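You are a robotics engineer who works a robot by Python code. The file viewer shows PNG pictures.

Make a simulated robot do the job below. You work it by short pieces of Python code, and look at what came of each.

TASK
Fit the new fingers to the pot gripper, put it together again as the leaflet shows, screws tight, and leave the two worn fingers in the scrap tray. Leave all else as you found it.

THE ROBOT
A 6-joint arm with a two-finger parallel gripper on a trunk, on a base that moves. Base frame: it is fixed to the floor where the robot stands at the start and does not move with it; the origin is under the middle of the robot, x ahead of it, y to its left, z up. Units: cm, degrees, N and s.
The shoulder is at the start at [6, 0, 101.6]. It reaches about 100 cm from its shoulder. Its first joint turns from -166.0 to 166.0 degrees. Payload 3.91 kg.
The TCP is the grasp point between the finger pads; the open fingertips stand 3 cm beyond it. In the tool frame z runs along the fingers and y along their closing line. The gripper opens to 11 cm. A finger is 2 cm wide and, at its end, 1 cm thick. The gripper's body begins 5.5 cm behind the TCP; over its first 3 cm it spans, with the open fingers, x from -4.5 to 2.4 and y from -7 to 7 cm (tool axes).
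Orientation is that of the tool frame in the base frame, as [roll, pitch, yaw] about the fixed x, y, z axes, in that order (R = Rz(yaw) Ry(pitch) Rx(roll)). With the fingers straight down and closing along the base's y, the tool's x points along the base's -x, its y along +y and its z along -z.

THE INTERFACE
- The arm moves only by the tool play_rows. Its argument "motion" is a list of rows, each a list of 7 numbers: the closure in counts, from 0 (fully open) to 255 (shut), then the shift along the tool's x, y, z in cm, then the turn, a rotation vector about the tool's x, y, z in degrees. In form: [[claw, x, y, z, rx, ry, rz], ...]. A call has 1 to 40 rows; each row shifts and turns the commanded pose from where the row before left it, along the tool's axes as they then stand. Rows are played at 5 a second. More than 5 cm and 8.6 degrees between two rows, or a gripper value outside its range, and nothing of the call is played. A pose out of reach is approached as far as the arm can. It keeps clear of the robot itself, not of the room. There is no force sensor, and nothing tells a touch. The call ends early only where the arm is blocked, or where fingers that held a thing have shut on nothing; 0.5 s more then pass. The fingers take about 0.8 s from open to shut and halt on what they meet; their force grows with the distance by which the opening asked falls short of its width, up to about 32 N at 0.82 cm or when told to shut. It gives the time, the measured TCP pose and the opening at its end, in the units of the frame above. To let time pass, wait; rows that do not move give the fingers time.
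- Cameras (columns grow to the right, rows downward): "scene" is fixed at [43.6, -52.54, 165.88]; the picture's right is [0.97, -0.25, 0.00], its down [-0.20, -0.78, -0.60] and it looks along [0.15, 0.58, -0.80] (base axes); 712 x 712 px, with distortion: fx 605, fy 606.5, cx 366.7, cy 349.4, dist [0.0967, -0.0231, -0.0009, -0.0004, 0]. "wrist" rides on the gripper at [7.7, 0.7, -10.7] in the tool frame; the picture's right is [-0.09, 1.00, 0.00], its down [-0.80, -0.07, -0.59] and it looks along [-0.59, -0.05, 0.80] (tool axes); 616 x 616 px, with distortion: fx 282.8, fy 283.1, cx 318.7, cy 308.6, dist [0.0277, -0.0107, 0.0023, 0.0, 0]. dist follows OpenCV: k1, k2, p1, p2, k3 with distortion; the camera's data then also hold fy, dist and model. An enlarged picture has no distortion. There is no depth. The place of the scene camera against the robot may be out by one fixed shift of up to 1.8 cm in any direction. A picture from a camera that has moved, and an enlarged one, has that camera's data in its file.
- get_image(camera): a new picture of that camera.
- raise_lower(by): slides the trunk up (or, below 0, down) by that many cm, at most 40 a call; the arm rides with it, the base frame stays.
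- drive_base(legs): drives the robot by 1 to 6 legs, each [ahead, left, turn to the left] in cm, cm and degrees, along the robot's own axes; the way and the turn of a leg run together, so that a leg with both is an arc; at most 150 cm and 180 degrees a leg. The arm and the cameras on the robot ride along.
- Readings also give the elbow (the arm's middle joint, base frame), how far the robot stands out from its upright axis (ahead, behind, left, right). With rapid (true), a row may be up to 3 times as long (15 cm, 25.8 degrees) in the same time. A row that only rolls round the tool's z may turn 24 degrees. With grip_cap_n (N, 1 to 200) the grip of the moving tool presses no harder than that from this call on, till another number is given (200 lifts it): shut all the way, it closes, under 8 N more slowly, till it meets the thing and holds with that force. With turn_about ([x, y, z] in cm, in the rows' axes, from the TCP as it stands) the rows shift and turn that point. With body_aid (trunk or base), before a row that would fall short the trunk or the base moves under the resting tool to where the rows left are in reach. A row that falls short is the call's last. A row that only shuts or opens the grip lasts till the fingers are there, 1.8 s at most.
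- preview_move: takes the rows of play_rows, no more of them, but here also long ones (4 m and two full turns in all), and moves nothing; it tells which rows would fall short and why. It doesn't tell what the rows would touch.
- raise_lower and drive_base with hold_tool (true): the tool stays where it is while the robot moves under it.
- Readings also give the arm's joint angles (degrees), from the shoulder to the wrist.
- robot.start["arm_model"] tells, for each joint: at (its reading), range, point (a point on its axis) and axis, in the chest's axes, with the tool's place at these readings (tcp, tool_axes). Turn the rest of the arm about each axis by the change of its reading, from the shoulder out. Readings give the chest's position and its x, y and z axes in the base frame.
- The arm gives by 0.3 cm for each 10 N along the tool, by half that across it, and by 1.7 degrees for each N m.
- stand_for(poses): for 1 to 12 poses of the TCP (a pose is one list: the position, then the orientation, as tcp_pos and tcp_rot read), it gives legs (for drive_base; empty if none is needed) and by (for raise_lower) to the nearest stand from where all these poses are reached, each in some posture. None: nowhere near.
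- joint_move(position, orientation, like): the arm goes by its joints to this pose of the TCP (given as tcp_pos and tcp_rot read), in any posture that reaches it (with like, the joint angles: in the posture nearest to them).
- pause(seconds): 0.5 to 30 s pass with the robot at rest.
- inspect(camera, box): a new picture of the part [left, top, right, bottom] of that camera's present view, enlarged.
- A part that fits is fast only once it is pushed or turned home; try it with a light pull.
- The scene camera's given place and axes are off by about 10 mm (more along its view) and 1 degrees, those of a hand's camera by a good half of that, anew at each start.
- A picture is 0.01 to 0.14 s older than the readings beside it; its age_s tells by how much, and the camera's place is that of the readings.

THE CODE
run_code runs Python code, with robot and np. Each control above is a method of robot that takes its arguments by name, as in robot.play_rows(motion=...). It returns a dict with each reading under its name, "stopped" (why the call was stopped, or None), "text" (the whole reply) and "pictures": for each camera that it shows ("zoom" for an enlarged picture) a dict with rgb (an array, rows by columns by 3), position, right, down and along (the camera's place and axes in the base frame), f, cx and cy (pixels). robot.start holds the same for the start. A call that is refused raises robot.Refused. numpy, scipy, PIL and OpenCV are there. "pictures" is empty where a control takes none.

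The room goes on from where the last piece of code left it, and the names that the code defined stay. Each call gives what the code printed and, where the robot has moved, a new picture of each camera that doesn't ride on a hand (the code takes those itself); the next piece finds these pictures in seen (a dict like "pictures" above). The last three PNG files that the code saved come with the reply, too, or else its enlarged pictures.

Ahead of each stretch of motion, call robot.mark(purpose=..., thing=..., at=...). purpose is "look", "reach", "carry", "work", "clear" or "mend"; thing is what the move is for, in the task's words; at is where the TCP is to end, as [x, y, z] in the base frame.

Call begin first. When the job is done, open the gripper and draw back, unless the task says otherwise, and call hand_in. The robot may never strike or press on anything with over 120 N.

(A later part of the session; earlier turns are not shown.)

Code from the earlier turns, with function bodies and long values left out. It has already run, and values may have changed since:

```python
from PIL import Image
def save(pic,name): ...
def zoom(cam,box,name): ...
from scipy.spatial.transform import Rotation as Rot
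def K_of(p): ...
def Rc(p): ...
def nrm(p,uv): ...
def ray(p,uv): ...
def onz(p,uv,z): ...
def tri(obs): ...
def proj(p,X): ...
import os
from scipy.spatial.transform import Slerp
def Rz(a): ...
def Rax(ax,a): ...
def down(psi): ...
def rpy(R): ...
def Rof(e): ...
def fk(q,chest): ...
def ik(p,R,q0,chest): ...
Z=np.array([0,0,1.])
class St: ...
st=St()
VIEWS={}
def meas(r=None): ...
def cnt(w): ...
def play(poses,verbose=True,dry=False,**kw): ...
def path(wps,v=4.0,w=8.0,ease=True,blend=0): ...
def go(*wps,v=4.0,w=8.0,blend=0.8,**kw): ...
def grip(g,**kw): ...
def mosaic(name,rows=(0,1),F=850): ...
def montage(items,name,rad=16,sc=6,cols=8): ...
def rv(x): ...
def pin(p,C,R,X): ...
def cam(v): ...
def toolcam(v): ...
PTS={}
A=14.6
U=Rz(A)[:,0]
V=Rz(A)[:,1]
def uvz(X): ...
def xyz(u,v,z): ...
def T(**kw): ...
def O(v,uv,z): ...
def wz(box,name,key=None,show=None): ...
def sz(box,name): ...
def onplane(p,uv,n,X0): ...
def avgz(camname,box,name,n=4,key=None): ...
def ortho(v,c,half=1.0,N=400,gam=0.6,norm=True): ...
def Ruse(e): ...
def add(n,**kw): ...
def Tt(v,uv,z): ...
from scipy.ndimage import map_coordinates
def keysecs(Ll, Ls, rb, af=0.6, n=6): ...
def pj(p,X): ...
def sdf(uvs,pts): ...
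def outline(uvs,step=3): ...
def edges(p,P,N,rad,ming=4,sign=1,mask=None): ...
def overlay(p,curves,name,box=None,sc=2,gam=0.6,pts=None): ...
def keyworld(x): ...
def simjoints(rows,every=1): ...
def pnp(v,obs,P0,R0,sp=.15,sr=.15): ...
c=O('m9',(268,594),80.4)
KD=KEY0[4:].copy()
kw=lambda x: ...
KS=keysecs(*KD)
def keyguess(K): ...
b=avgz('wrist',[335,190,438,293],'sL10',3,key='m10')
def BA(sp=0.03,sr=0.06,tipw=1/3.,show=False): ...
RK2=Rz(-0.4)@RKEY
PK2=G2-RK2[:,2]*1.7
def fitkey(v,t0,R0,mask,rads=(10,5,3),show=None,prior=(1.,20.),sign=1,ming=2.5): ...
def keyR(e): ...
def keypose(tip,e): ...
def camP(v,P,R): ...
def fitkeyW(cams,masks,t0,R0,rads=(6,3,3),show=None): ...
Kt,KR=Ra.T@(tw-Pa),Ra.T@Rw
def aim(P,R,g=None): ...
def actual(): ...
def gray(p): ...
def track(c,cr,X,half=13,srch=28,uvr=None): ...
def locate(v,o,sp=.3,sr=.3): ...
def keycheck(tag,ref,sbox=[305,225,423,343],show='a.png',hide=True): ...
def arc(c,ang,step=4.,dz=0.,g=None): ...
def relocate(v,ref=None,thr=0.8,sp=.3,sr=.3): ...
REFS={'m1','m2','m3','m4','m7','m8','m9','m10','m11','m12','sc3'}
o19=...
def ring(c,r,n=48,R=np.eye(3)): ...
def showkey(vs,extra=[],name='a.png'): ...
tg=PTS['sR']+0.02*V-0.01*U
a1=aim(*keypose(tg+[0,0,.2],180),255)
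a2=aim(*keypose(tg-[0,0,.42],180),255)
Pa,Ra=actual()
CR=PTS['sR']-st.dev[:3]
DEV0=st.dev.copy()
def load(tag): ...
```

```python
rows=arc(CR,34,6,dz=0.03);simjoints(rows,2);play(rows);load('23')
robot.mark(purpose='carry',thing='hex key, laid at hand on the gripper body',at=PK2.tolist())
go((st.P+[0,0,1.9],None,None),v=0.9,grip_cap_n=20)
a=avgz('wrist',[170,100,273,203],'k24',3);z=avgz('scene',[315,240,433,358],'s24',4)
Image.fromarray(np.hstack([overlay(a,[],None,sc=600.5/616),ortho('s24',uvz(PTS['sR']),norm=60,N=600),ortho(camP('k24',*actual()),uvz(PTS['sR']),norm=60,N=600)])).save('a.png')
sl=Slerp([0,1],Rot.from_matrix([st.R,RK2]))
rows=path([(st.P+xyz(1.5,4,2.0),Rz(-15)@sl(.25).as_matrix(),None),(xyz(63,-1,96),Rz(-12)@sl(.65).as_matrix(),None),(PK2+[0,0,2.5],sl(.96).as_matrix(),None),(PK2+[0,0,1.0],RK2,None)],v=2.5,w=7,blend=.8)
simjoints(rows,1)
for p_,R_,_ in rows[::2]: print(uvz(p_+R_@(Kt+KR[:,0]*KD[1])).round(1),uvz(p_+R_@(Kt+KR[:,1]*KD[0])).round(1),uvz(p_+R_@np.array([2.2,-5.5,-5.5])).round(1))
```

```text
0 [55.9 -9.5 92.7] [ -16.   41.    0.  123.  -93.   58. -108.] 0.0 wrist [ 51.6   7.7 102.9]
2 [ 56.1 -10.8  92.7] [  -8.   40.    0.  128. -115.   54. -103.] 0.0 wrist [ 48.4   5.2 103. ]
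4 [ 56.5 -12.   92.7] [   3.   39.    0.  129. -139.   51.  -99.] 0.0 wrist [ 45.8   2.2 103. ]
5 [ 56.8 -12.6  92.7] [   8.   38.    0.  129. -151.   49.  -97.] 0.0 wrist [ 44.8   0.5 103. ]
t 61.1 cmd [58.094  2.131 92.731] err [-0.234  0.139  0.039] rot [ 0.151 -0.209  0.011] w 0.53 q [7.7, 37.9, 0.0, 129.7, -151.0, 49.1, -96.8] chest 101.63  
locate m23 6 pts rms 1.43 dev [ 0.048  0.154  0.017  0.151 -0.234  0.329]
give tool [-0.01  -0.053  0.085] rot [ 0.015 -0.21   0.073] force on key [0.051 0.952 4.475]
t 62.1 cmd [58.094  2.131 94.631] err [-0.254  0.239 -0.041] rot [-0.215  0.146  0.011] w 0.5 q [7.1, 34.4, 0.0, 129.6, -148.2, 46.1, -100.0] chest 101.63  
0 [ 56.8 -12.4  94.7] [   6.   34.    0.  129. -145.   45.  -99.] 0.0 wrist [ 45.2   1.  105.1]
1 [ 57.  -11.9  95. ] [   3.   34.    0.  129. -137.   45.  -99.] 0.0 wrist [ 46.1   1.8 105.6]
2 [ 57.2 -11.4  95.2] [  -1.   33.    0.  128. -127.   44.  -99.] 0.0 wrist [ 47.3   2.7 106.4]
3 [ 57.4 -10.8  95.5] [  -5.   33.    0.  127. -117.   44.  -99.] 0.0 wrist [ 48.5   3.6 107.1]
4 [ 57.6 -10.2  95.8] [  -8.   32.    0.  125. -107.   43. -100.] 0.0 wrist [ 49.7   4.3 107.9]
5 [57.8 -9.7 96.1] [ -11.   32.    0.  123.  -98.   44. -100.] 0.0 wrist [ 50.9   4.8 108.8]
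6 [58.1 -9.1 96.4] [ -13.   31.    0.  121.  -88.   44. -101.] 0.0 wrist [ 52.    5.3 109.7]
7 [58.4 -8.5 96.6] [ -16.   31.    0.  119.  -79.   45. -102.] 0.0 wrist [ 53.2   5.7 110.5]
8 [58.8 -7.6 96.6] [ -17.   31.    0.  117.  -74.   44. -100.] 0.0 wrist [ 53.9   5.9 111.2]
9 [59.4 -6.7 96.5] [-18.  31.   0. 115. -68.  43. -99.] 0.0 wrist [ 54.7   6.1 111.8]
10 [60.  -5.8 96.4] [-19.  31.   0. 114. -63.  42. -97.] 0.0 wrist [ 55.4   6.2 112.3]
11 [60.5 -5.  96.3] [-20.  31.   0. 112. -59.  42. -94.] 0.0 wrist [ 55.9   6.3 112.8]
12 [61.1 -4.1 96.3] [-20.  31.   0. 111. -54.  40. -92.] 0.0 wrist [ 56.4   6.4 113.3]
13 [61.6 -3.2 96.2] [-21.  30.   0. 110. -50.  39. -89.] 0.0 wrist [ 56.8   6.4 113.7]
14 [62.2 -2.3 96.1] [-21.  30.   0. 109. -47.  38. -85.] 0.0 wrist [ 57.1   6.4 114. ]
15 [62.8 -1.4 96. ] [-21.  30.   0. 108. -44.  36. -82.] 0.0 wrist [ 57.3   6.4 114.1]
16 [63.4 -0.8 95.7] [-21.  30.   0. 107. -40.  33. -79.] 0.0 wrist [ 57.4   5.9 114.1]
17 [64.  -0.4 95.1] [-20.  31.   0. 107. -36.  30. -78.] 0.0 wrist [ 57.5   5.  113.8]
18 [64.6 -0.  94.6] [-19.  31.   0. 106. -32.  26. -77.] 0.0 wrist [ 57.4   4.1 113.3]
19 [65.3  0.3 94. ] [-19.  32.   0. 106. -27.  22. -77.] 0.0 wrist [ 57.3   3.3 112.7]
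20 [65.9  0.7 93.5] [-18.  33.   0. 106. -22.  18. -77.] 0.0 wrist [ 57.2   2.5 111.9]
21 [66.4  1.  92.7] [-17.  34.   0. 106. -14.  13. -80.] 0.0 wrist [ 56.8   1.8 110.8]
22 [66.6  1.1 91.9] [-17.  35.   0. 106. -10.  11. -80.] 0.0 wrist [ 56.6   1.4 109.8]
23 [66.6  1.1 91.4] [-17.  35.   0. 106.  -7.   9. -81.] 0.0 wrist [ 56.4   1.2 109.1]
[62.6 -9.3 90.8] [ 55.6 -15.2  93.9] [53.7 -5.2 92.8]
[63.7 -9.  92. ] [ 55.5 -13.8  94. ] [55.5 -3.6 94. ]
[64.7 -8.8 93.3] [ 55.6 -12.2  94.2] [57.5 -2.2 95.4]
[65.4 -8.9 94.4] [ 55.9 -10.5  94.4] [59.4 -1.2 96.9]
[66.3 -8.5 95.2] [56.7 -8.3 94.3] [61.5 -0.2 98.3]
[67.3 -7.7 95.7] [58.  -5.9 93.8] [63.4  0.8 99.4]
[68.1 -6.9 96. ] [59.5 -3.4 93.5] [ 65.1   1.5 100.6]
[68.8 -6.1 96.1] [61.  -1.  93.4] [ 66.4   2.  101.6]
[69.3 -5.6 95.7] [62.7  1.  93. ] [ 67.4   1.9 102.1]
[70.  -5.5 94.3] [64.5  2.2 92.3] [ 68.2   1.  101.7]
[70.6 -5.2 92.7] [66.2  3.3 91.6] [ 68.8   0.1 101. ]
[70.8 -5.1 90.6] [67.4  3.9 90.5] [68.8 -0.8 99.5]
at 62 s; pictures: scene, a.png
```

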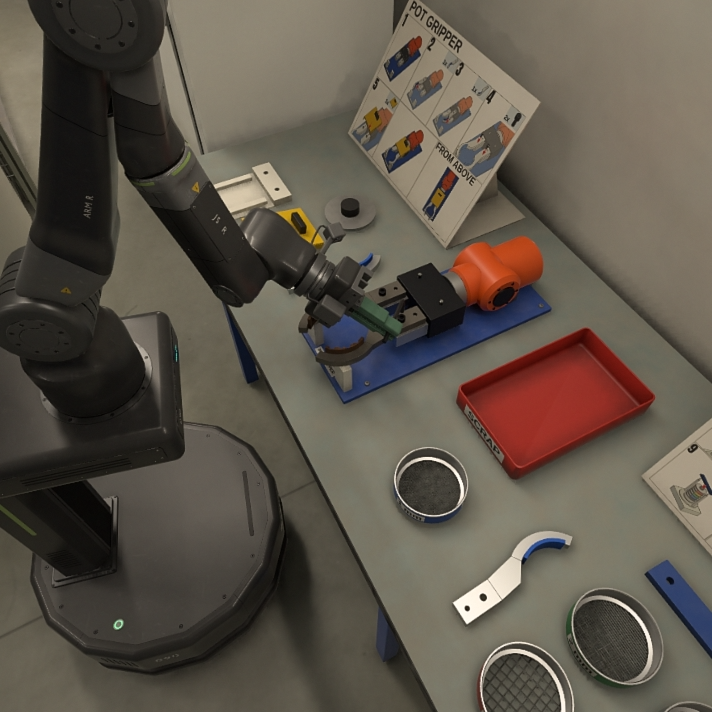

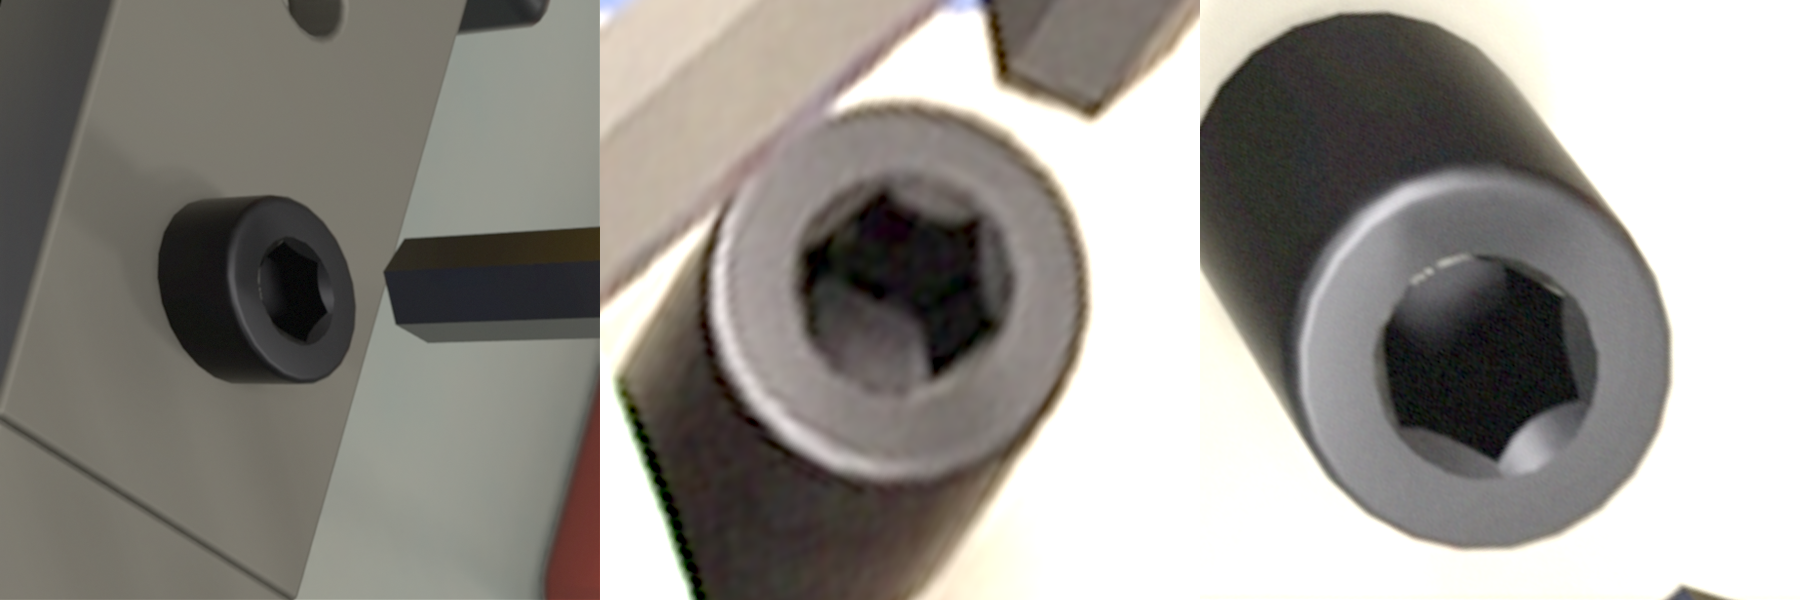

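```python
rows=path([(st.P+xyz(1.5,4,2.0),Rz(-15)@sl(.25).as_matrix(),None),(xyz(63,-1,96),Rz(-12)@sl(.65).as_matrix(),None),(PK2+[0,0,2.5],sl(.96).as_matrix(),None),(PK2+[0,0,0.6],RK2,None)],v=2.5,w=8,blend=.8)
play(rows+[(PK2+[0,0,h],RK2,255) for h in(.3,.12,.02)])
k=avgz('wrist',[215,90,425,300],'k25',2);t,R=fitkey('k25',Kt,KR,lambda a:a[1]<490,rads=(5,3,3),show='a.png',sign=0,ming=1)
m=mosaic('m25');st.dev=np.zeros(6);relocate('m25');Pa,Ra=actual();print(uvz(Pa+Ra@Kt),uvz(Ra@KR[:,0]),uvz(Ra@KR[:,1]));os.remove('m25.png')
```

```text
t 67.1 cmd [64.189 17.883 90.382] err [-0.079  0.217  0.078] rot [-0.194 -0.05   0.3  ] w 0.5 q [-16.7, 36.1, 0.0, 107.1, -11.1, 6.9, -77.0] chest 101.63  
k25 rms 0.33 333 grip pt [0.    0.006 1.349] lever 6.329 L [-1.    -0.005 -0.023] S [-0.008 -0.866  0.5  ] tip [ 6.303 -2.774  3.116]
locate m25 5 pts rms 2.07 dev [-0.052  0.002  0.065 -0.168  0.032  0.207]
[67.34  -5.153 89.034] [ 1.    -0.005 -0.003] [0.005 1.    0.007]
at 67 s; pictures: scene, a.png
```

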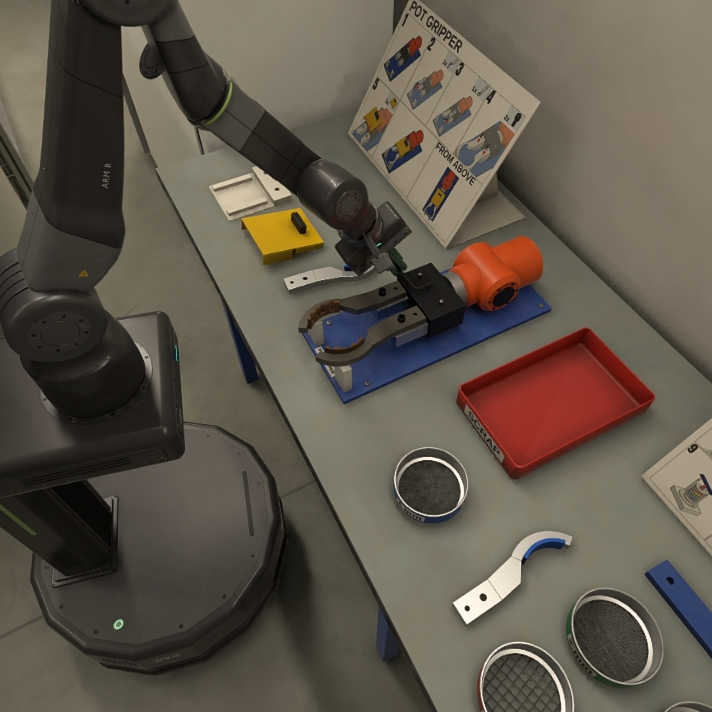

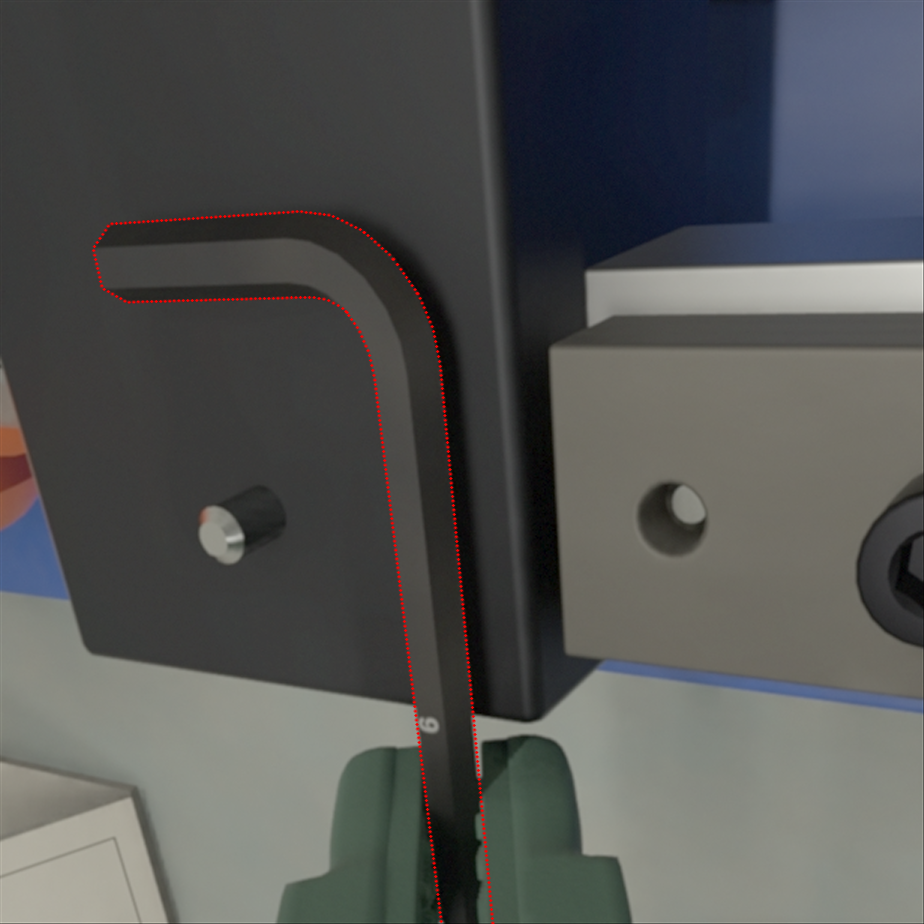

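```python
robot.mark(purpose='clear',thing='hex key',at=(PK2-RK2[:,2]*3).tolist())
go((PK2-[0,0,.05],None,None))
grip(cnt(2.2),grip_cap_n=15)
PSL=np.r_[PTS['sL'][:2],91.52];PSR=np.r_[PTS['sR'][:2],91.5]
robot.mark(purpose='reach',thing='left screw',at=PSL.tolist())
go((PK2-RK2[:,2]*3.0,None,None),(PSL+[0,0,2.2],down(A+70),None),v=2,w=8,blend=.5)
m=mosaic('m26');st.dev=np.zeros(6);relocate('m26');REFS.add('m26')
```

```text
t 67.5 cmd [64.189 17.883 90.312] err [-0.239  0.147  0.038] rot [-0.194 -0.05   0.3  ] w 0.5 q [-16.8, 36.2, 0.0, 107.2, -11.8, 6.7, -76.3] chest 101.63  
t 68.5 cmd [64.189 17.883 90.312] err [-0.189  0.127  0.018] rot [-0.219  0.048  0.2  ] w 2.21 q [-16.8, 36.3, 0.0, 107.0, -11.3, 6.9, -76.8] chest 101.63  
t 70.5 cmd [61.129 12.997 93.72 ] err [-0.209  0.233  0.06 ] rot [-0.1    0.009 -0.1  ] w 2.21 q [-11.7, 35.1, 0.0, 91.3, -0.1, 53.6, -72.7] chest 101.63  
  dropped [('oLelb', np.float64(5.5)), ('pR', np.float64(10.9)), ('Lj2', np.float64(26.5)), ('Aj3', np.float64(26.7))]
locate m26 17 pts rms 1.15 dev [ 0.01   0.082  0.051  0.004  0.065 -0.056]
at 70 s; pictures: scene, m26.png
```

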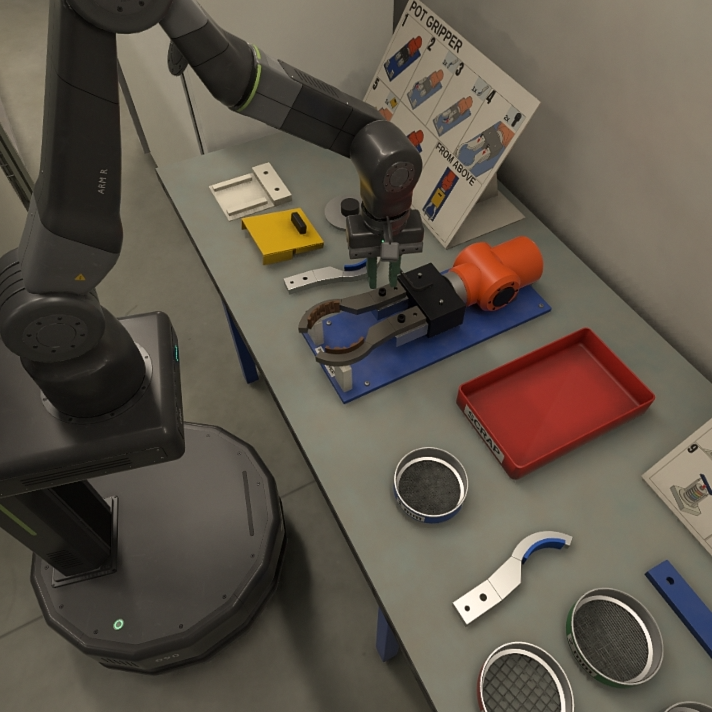

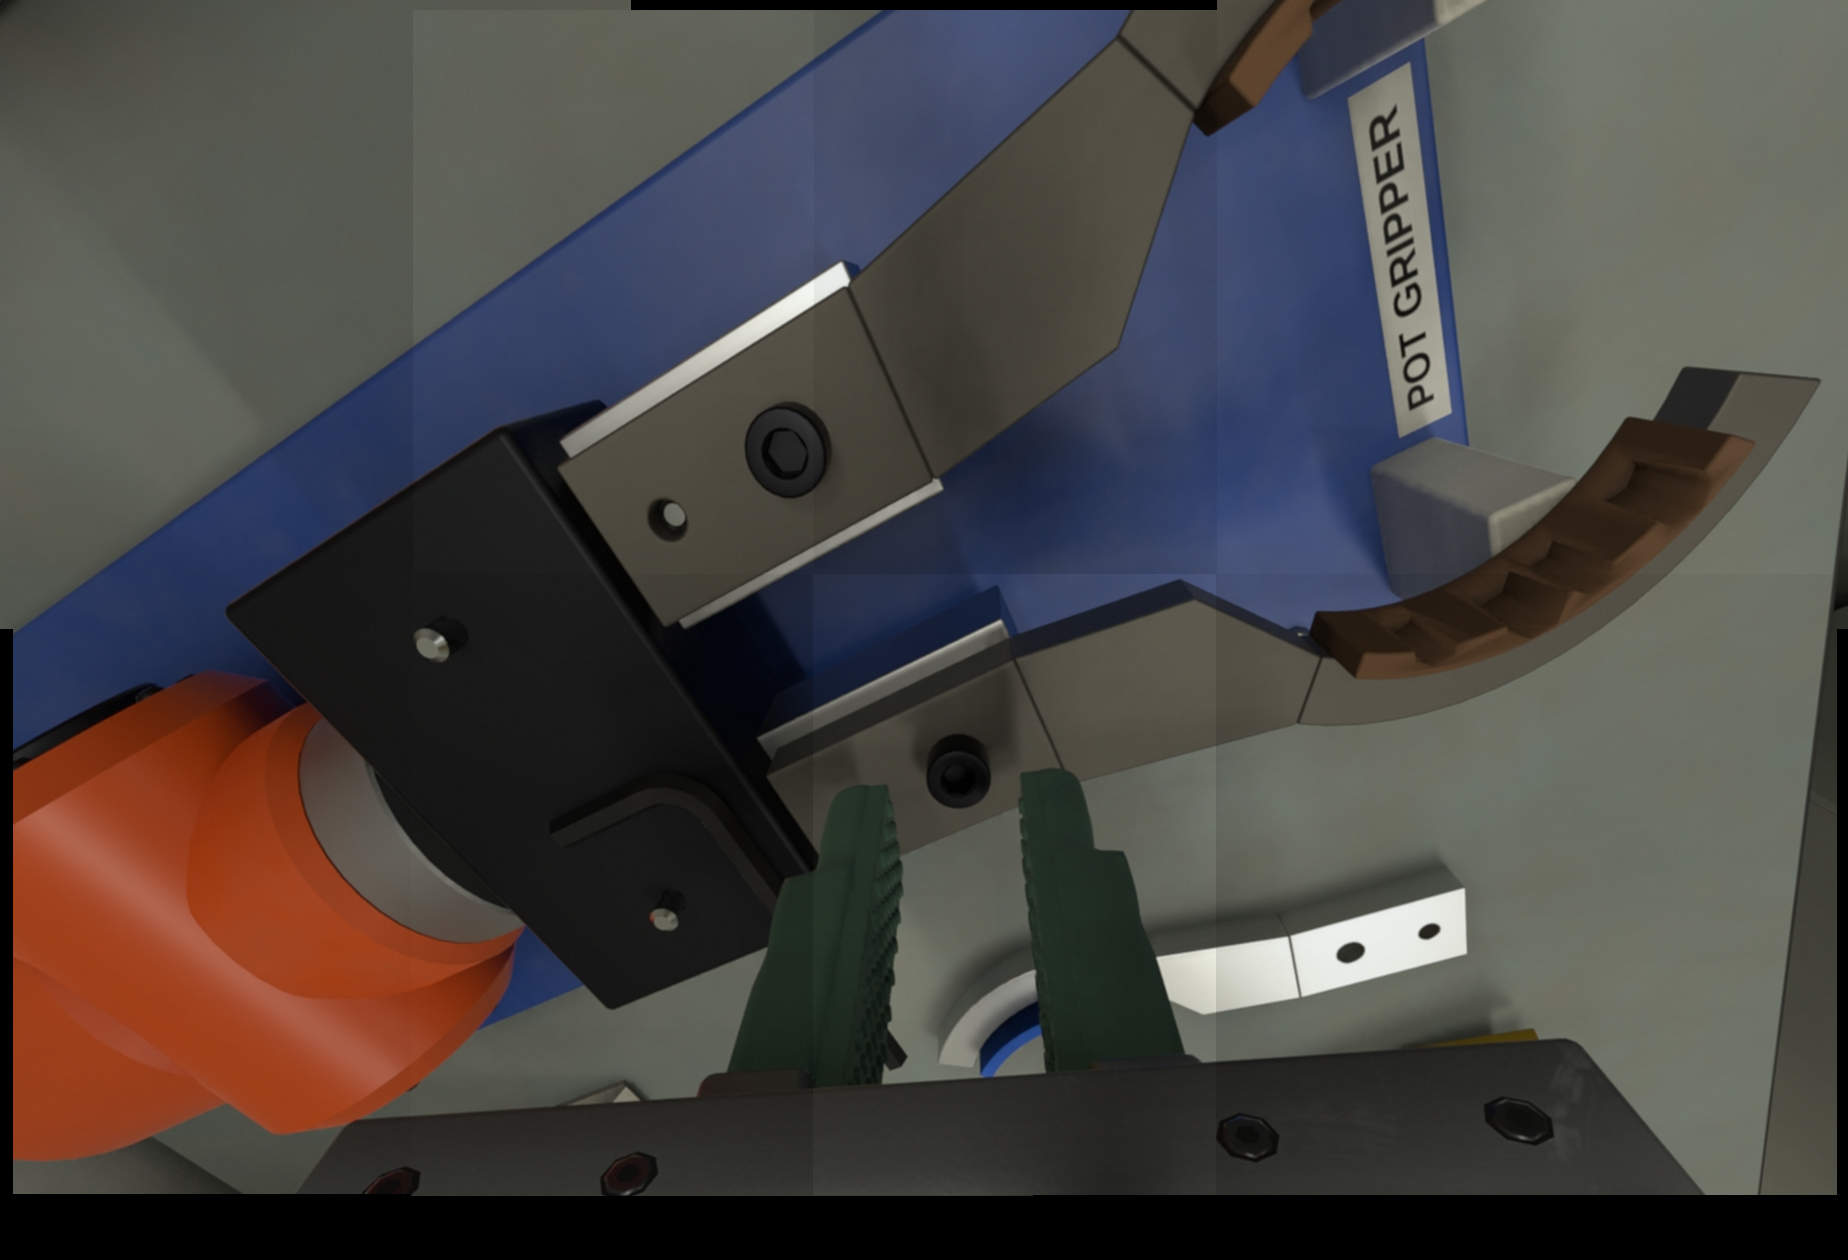

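```python
st.psi=A+70
def spinrows(psi,P=None,g=None,step=23.,P0=None,psi0=None):
    P0=st.P if P0 is None else P0;psi0=st.psi if psi0 is None else psi0
    P=P0 if P is None else np.array(P,float);g=st.g if g is None else g;n=1
    while True:
        k=np.arange(n);sp=np.minimum(1,np.minimum((k+1)/2.,(n-k)/2.))
        if sp.sum()*step>=abs(psi-psi0): break
        n+=1
    return [(P0+(P-P0)*s,down(psi0+(psi-psi0)*s),g) for s in np.cumsum(sp)/sp.sum()]
def spin(psi,P=None,g=None,step=23.,**kw):
    o=play(spinrows(psi,P,g,step),**kw);st.psi=psi;return o
def headfit(v,c0,show=None,mask=None):
    """screw head (vertical cylinder) height from a view, xy fixed"""
    c=cam(v) if isinstance(v,str) else v;m=lambda z:np.array([ring(np.r_[c0[:2],z],.64,24),ring(np.r_[c0[:2],z-.78],.64,24)])
    g=gray(c);best=[]
    for z in np.arange(c0[2]-.3,c0[2]+2.5,.01):
        P,N=outline(pj(c,m(z)),3);f=lambda q:map_coordinates(g,[q[:,1],q[:,0]],order=1);best.append((np.mean(np.clip(f(P+1.2*N)-f(P-1.2*N),-15,15)),z))
    return max(best)[1]
PL=PSL-st.dev[:3]
spin(-153,PL)
a=avgz('wrist',[265,220,368,323],'h1',2)
robot.mark(purpose='work',thing='left screw: spin it out',at=(PL+[0,0,1]).tolist())
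grip(255)
spin(177,PL+[0,0,.22])
b=avgz('wrist',[265,220,368,323],'h2',2)
grip(cnt(2.1))
c=avgz('wrist',[265,220,368,323],'h3',2)
Image.fromarray(np.hstack([overlay(p,[],None,sc=1) for p in(a,b,c)])).save('a.png')
print([headfit(camP(v,VIEWS[v]['P']+st.dev[:3],VIEWS[v]['R']),PTS['sL']) for v in('h1','h2','h3')])
```

```text
Traceback (most recent call last):
  File "code51", line 21, in <module>
    spin(-153,PL)
    ~~~~^^^^^^^^^
  File "code51", line 12, in spin
    o=play(spinrows(psi,P,g,step),**kw);st.psi=psi;return o
  File "code9", line 18, in play
    out=robot.play_rows(motion=rows,**kw)
Refused: row 2 steps farther than a row can; nothing moved
at 70 s; pictures: scene
```

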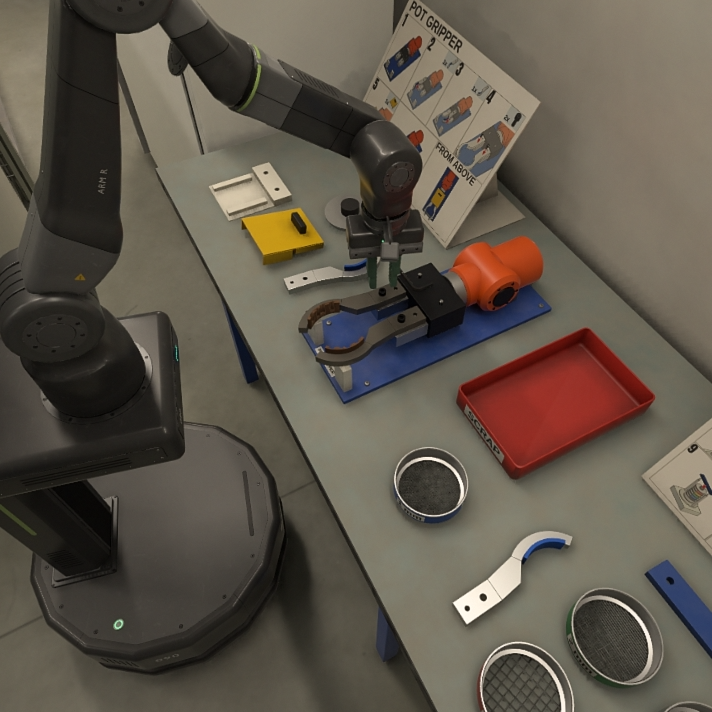

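```python
spin(-153,PL,rapid=True)
a=avgz('wrist',[265,220,368,323],'h1',2)
robot.mark(purpose='work',thing='left screw: spin it out',at=(PL+[0,0,1]).tolist())
grip(255)
spin(177,PL+[0,0,.22])
b=avgz('wrist',[265,220,368,323],'h2',2)
grip(cnt(2.1))
c=avgz('wrist',[265,220,368,323],'h3',2)
Image.fromarray(np.hstack([overlay(p,[],None,sc=1) for p in(a,b,c)])).save('a.png')
print([headfit(camP(v,VIEWS[v]['P']+st.dev[:3],VIEWS[v]['R']),PTS['sL']) for v in('h1','h2','h3')])
```

```text
t 73.2 cmd [61.119 12.915 91.469] err [-0.179  0.195  0.091] rot [-0.222 -0.225 -0.3  ] w 2.21 q [-11.7, 37.2, 0.0, 92.6, -0.3, 49.9, 165.2] chest 101.63  
t 74.8 cmd [61.119 12.915 91.469] err [-0.059  0.095  0.111] rot [-0.089 -0.045 -0.1  ] w 1.23 q [-11.6, 37.2, 0.0, 92.5, -0.2, 50.2, 164.9] chest 101.72  
t 78.5 cmd [61.119 12.915 91.689] err [-0.139  0.205 -0.059] rot [ 0. -0. -0.] w 1.22 q [-11.5, 37.1, 0.0, 92.3, 0.0, 50.5, -165.6] chest 101.72  
t 79.4 cmd [61.119 12.915 91.689] err [-0.119  0.095 -0.069] rot [ 0.005  0.1   -0.   ] w 2.1 q [-11.5, 37.1, 0.0, 92.2, 0.0, 50.7, -165.6] chest 101.72  
[np.float64(89.45086354966892), np.float64(89.600863549669), np.float64(89.53086354966896)]
at 79 s; pictures: scene, a.png
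```

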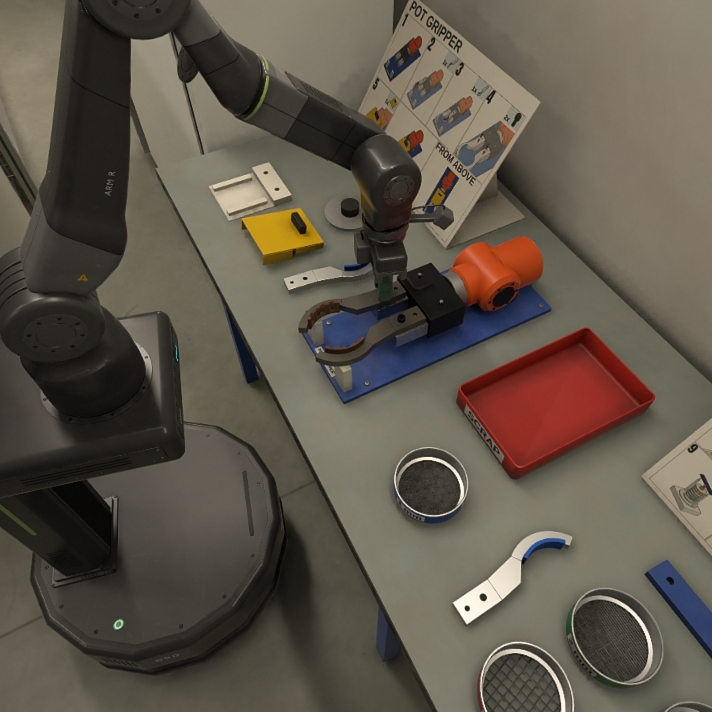

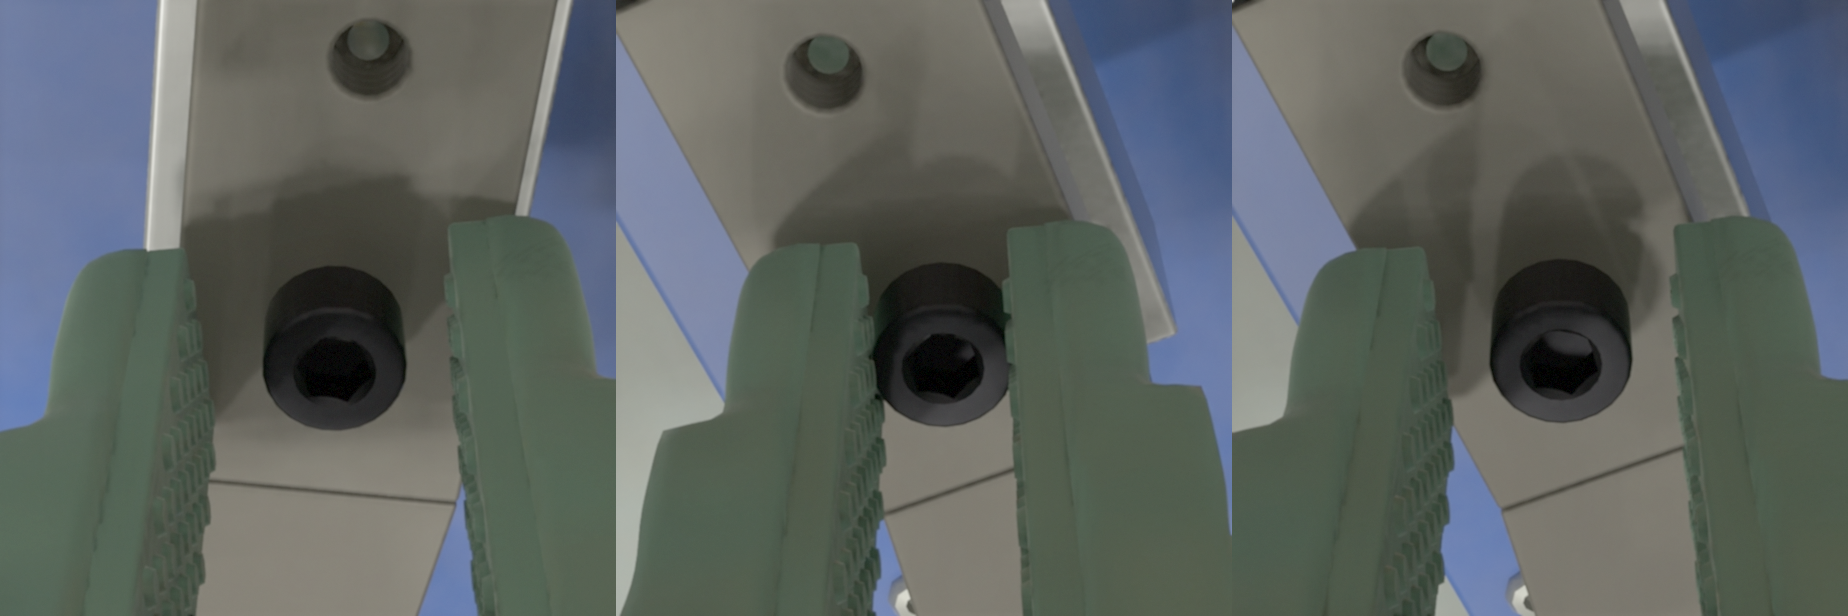

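```python
m=mosaic('m27');relocate('m27');os.remove('m27.png');VIEWS['h3']['key']='m27'
z=avgz('scene',[325,235,443,353],'s27',4)
print(headfit('h3',PTS['sL']),headfit('s20',PTS['sL']),headfit('sc3',PTS['sL']),headfit('s27',PTS['sR']),headfit('sc3',PTS['sR']))
Image.fromarray(np.hstack([ortho(camP(v,VIEWS[v]['P']+st.dev[:3],VIEWS[v]['R']),uvz(PTS['sL'])+[0,0,.1],norm=60,N=600) for v in('h1','h3')]+[overlay(z,[],None,sc=600.5/712)])).save('a.png')
```

```text
dropped [('oRj', np.float64(6.1)), ('Ac2', np.float64(31.9)), ('rib2', np.float64(13.4)), ('pR', np.float64(6.9)), ('cpR', np.float64(4.8)), ('Re1', np.float64(22.0)), ('Le1', np.float64(37.1))]
locate m27 7 pts rms 0.61 dev [0.15  0.078 0.071 0.148 0.263 0.175]
89.34086354966887 89.26086354966883 89.2008635496688 89.25120724272213 89.17120724272209
at 79 s; pictures: a.png
```

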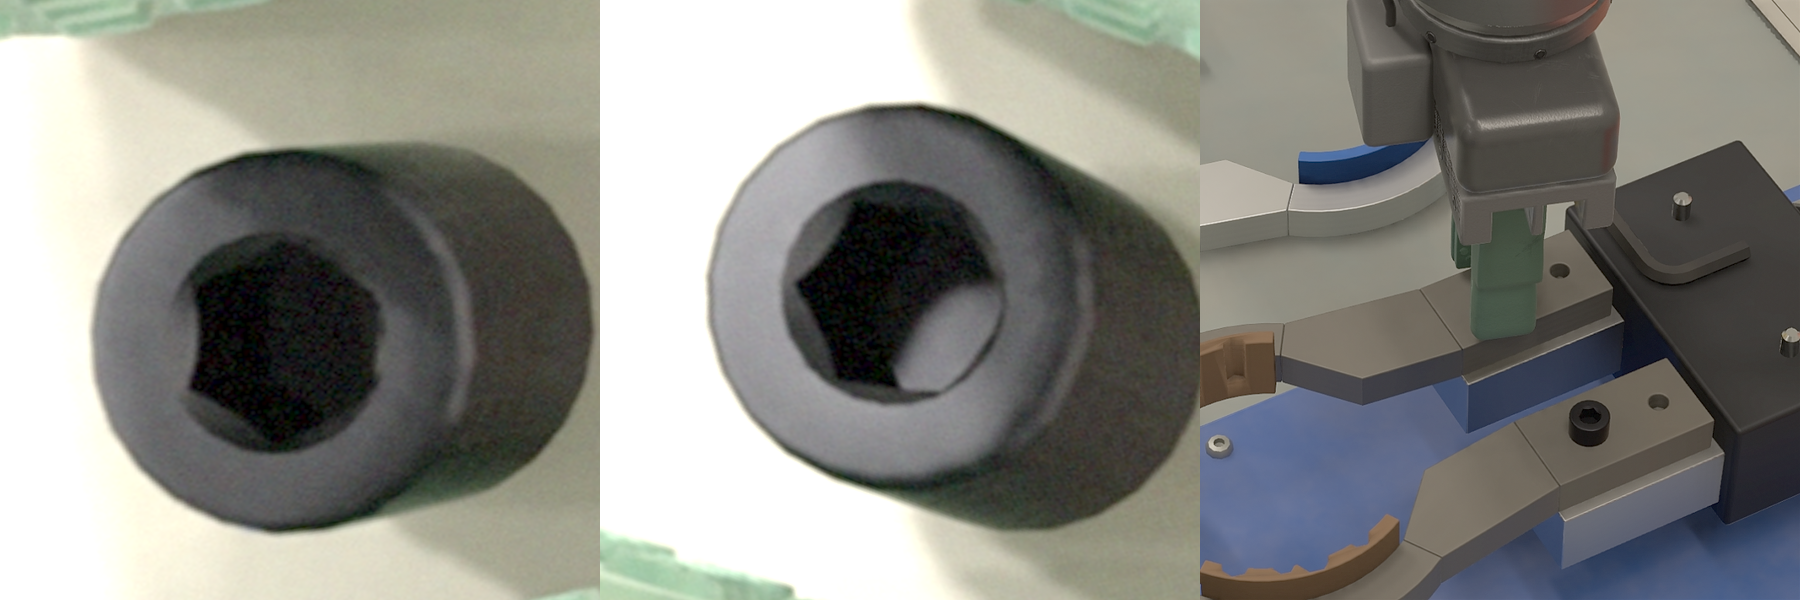

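```python
spin(-153,PL+[0,0,.12])
d=avgz('wrist',[265,220,368,323],'h4',2);z=avgz('scene',[325,235,443,353],'s28',3)
def headrel(v,pin_,scr):
    """head height, using the dowel hole in the same picture as the reference"""
    c=camP(v,VIEWS[v]['P']+st.dev[:3],VIEWS[v]['R']);g=gray(c);best=[]
    for dx in np.arange(-.3,.3,.01):
        for dy in np.arange(-.3,.3,.01):
            X=pin_+[dx,dy,0];a=pj(c,ring(X,.37,24));b=pj(c,ring(X,.30,24));f=lambda q:map_coordinates(g,[q[:,1],q[:,0]],order=1)
            best.append((np.clip(f(a)-f(b),-12,12).mean(),dx,dy))
    _,dx,dy=max(best);c['position']=c['position']-[dx,dy,0]
    return round(headfit(c,scr),3),round(dx,2),round(dy,2)
print([headrel(v,PTS['pL'],PTS['sL']) for v in('h1','h3','h4')],headfit('s28',PTS['sL']))
Image.fromarray(np.hstack([overlay(VIEWS['h1'],[],None,sc=1),overlay(d,[],None,sc=1),overlay(z,[],None,[250,250,455.4,455.4],sc=3)])).save('a.png')
```

```text
t 83.0 cmd [61.119 12.915 91.589] err [-0.099  0.145 -0.049] rot [-0.089 -0.045 -0.2  ] w 2.1 q [-11.7, 37.3, 0.0, 92.4, -0.2, 50.3, 165.0] chest 101.72  
[(np.float64(89.321), np.float64(0.09), np.float64(-0.09)), (np.float64(89.441), np.float64(0.07), np.float64(-0.02)), (np.float64(89.441), np.float64(0.01), np.float64(-0.1))] 89.38086354966889
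at 83 s; pictures: scene, a.png
```

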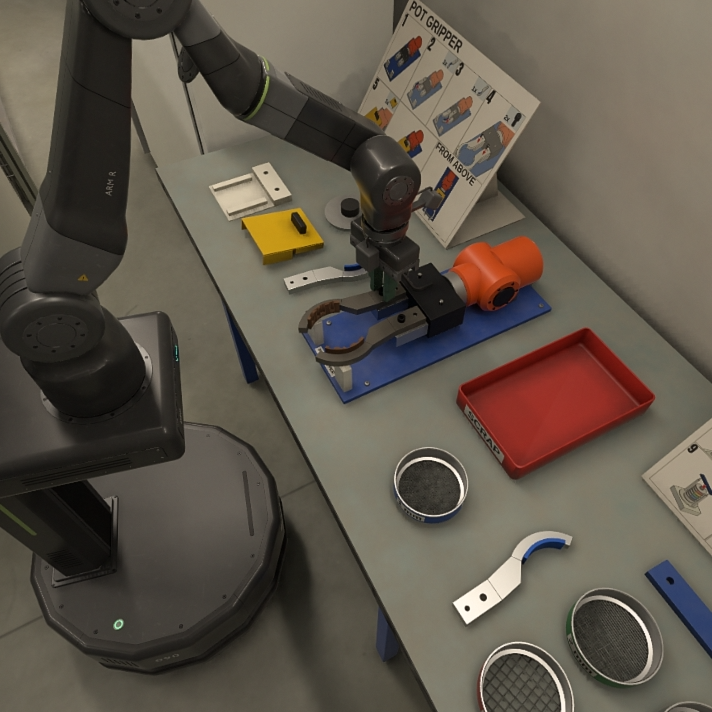

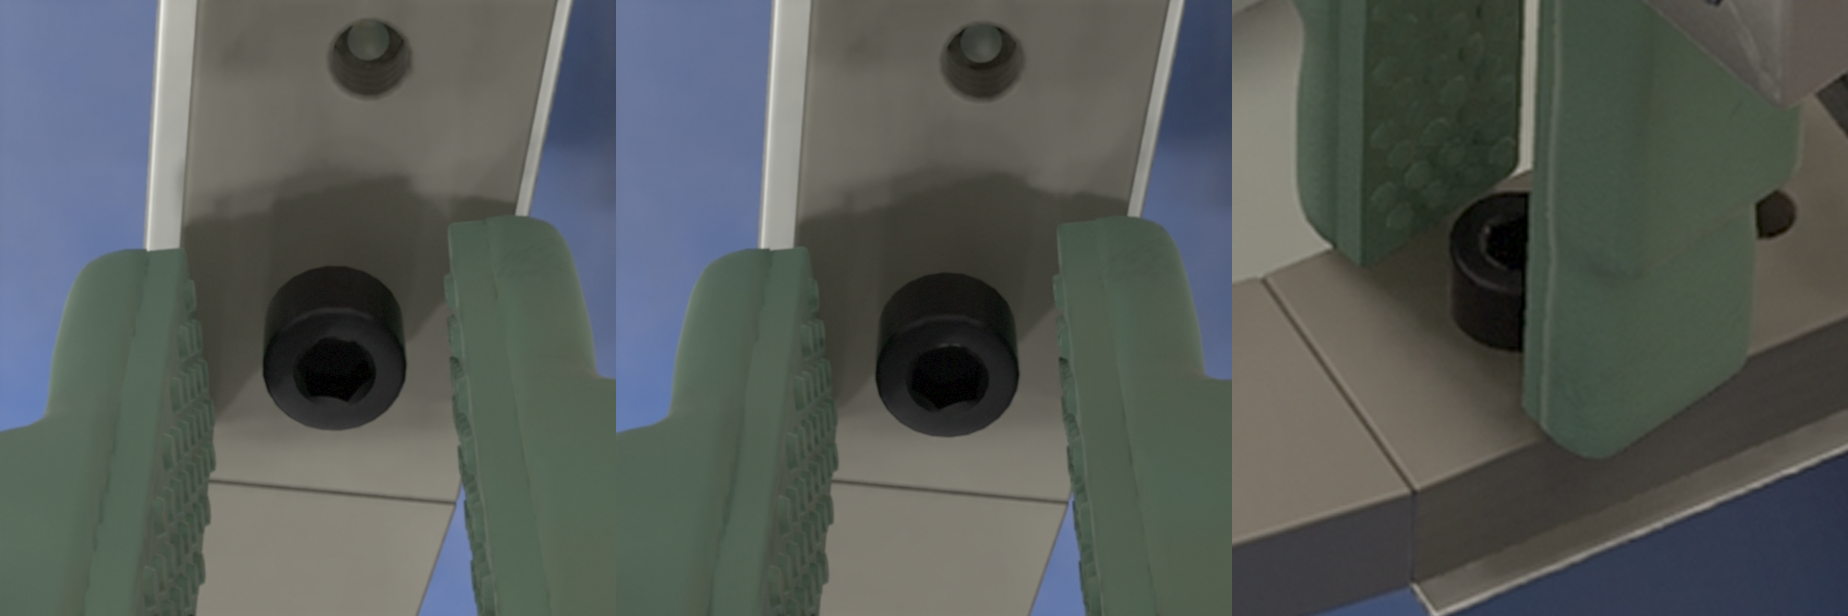

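```python
HN=[4]
def headnow(pin_,scr):
    HN[0]+=1;v='h%d'%HN[0];avgz('wrist',[265,220,368,323],v,2);return headrel(v,pin_,scr)[0],v
def unscrew(P,h,pin_,scr,lo,hi,n):
    ims=[]
    for i in range(n):
        grip(255,verbose=False);spin(hi,P+[0,0,.34]);h2,v=headnow(pin_,scr);ims.append(overlay(VIEWS[v],[],None,sc=.7));print('head',h2,'rise',round(h2-h,2))
        if st.r['stopped'] or not 0.04<h2-h<0.22: break
        P=P+[0,0,.115];h+=.115
        grip(cnt(2.0),verbose=False);spin(lo,P,verbose=False)
    Image.fromarray(np.hstack(ims)).save('a.png');return P,h
PLc,hL=unscrew(PL+[0,0,.12],89.44,PTS['pL'],PTS['sL'],-153,177,3)
```

```text
t 87.6 cmd [61.119 12.915 91.929] err [-0.139  0.245 -0.259] rot [-0.21  -0.189  0.1  ] w 1.23 q [-11.7, 37.0, 0.0, 92.5, -0.4, 50.4, -165.1] chest 101.72  
head 89.641 rise 0.2
t 97.8 cmd [61.119 12.915 92.044] err [-0.009  0.065 -0.224] rot [-0.2    0.011 -0.2  ] w 1.23 q [-11.7, 36.9, 0.0, 92.3, -0.3, 50.8, -165.1] chest 101.72  
head 89.741 rise 0.19
t 107.4 cmd [61.119 12.915 92.159] err [-0.079  0.215 -0.239] rot [-0.32  -0.384  0.099] w 1.23 q [-11.7, 36.7, 0.0, 92.5, -0.5, 50.5, -165.1] chest 101.72  
head 89.851 rise 0.18
at 112 s; pictures: scene, a.png
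```

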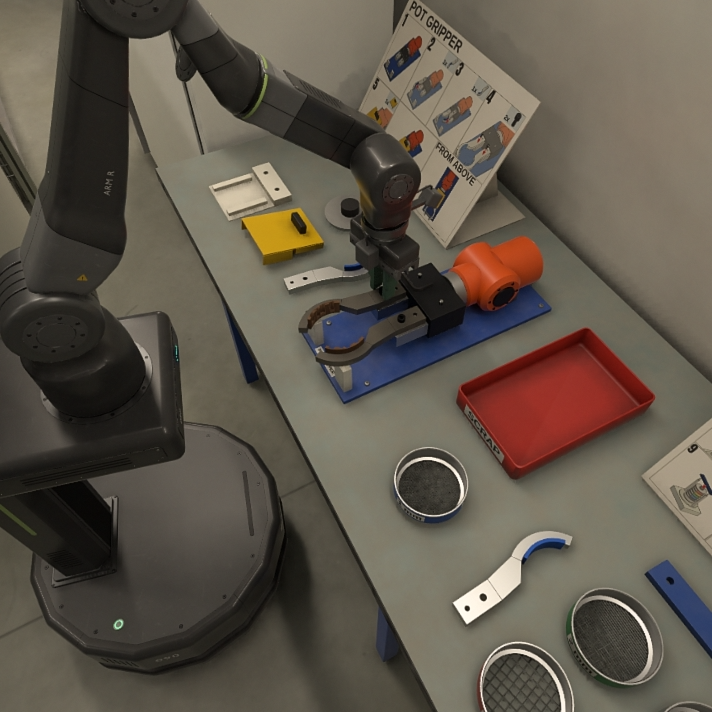

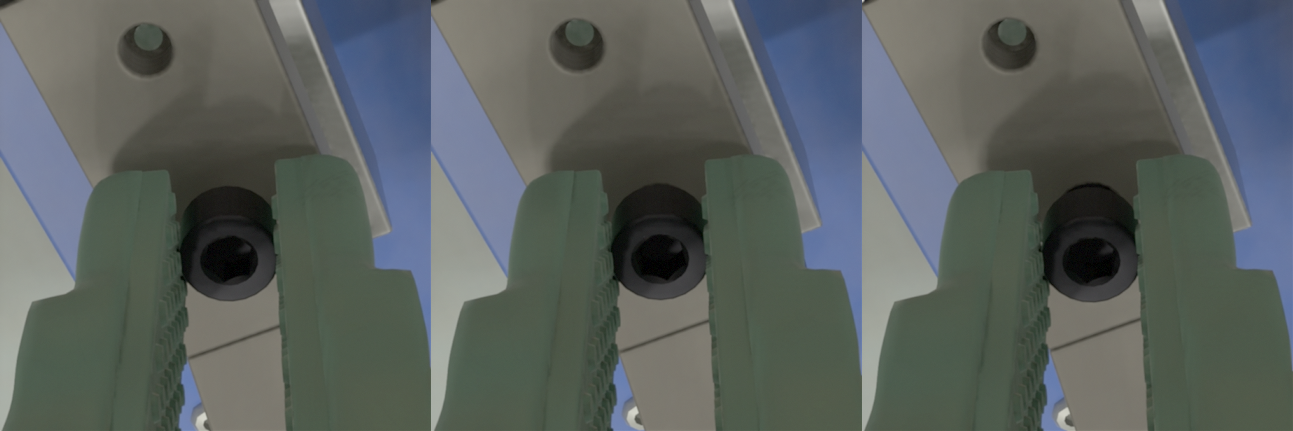

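```python
def unscrew(P,h,pin_,scr,lo,hi,n):
    ims=[]
    for i in range(n):
        h0,v=headnow(pin_,scr);print('head before',h0,'expected',round(h,3))
        if h0<h-.1: ims.append(overlay(VIEWS[v],[],None,sc=.7));break
        grip(255,verbose=False);spin(hi,P+[0,0,.36]);h2,v=headnow(pin_,scr);ims.append(overlay(VIEWS[v],[],None,sc=.7));ez=meas()[0][2]-st.P[2];print('head',h2,'rise',round(h2-h,2))
        if st.r['stopped'] or not 0.04<h2-h<0.27 or ez>-.07: break
        P=P+[0,0,.115];h+=.115
        grip(cnt(2.0),verbose=False);spin(lo,P,verbose=False)
    Image.fromarray(np.hstack(ims)).save('a.png');return P,h
PLc,hL=unscrew(PLc,hL,PTS['pL'],PTS['sL'],-153,177,4)
```

```text
head before 89.571 expected 89.785
at 112 s; pictures: a.png
```

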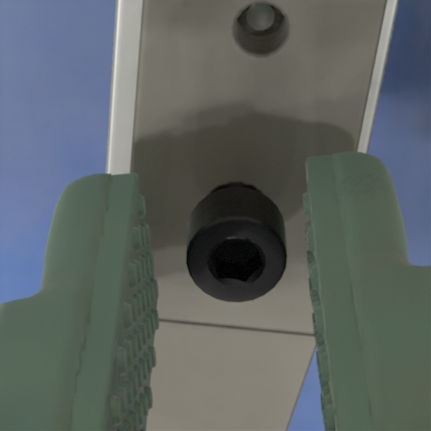

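```python
def headfit(v,c0,show=None,mask=None):
    c=cam(v) if isinstance(v,str) else v;m=lambda z:np.array([ring(np.r_[c0[:2],z],.64,24),ring(np.r_[c0[:2],z-.78],.64,24)])
    g=gray(c);best=[];up=pj(c,c0+Z)-pj(c,c0);up/=np.linalg.norm(up)
    for z in np.arange(c0[2]-.3,c0[2]+2.5,.01):
        P,N=outline(pj(c,m(z)),2);k=N@up>-.2;P,N=P[k],N[k];f=lambda q:map_coordinates(g,[q[:,1],q[:,0]],order=1);best.append((np.mean(np.clip(f(P+1.2*N)-f(P-1.2*N),-25,25)),z))
    return max(best)[1]
PLc,hL=unscrew(PLc,hL,PTS['pL'],PTS['sL'],-153,177,4)
```

```text
head before 89.701 expected 89.785
t 116.9 cmd [61.119 12.915 92.294] err [-0.169  0.145 -0.224] rot [ 0.1   -0.005 -0.   ] w 1.2 q [-11.5, 36.6, 0.0, 92.1, 0.1, 51.2, -165.5] chest 101.72  
head 89.971 rise 0.19
head before 89.921 expected 89.9
t 126.6 cmd [61.119 12.915 92.409] err [-0.129  0.175 -0.089] rot [-0.3    0.016 -0.   ] w 1.23 q [-11.7, 36.6, 0.0, 92.0, -0.4, 51.5, -165.0] chest 101.72  
head 90.291 rise 0.39
at 127 s; pictures: scene, a.png
```

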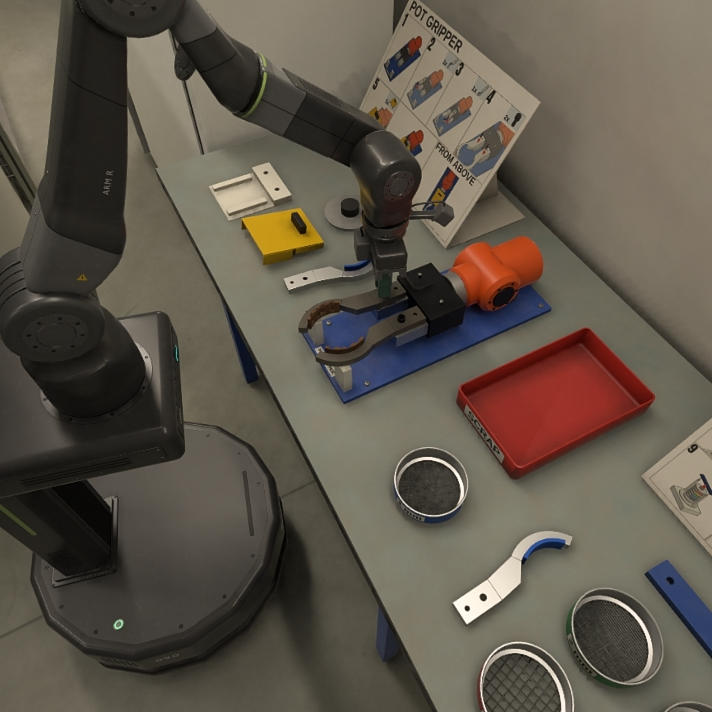

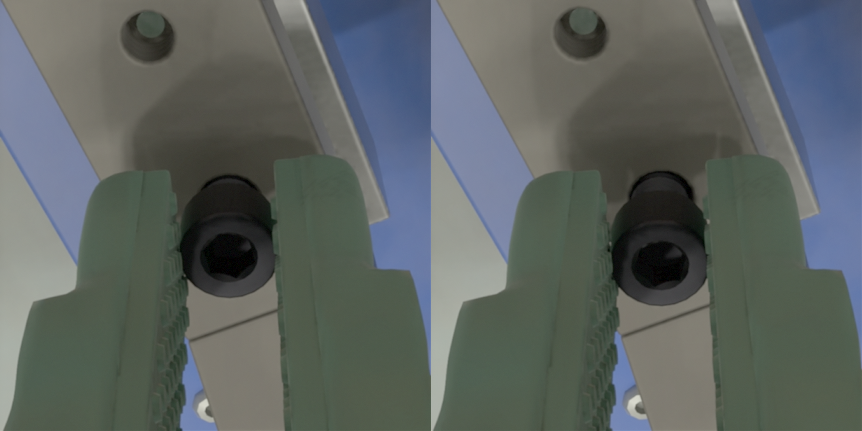

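```python
robot.mark(purpose='carry',thing='left screw to its parking hole',at=(PTS['hole1']+[0,0,3.6]).tolist())
PfreeL=st.P.copy()
go((st.P+[0,0,.5],None,None),v=.4)
if meas()[0][2]-st.P[2]>-.25:
    go((st.P+[0,0,2.2],None,None),v=1.0)
a=avgz('wrist',[265,200,368,303],'h20',2);z=avgz('scene',[325,225,443,343],'s29',2)
Image.fromarray(np.hstack([overlay(a,[],None,sc=712.5/616),overlay(z,[],None,sc=1)])).save('a.png')
```

```text
t 127.6 cmd [61.119 12.915 92.909] err [-0.109  0.185 -0.229] rot [-0.3    0.016 -0.2  ] w 1.23 q [-11.8, 36.1, 0.0, 91.8, -0.4, 52.2, -164.8] chest 101.72  
t 129.1 cmd [61.119 12.915 95.109] err [-0.159  0.125 -0.069] rot [-0.305 -0.084 -0.2  ] w 1.23 q [-11.8, 33.9, 0.0, 90.8, -0.4, 55.3, -164.8] chest 101.72
at 129 s; pictures: scene, a.png
```

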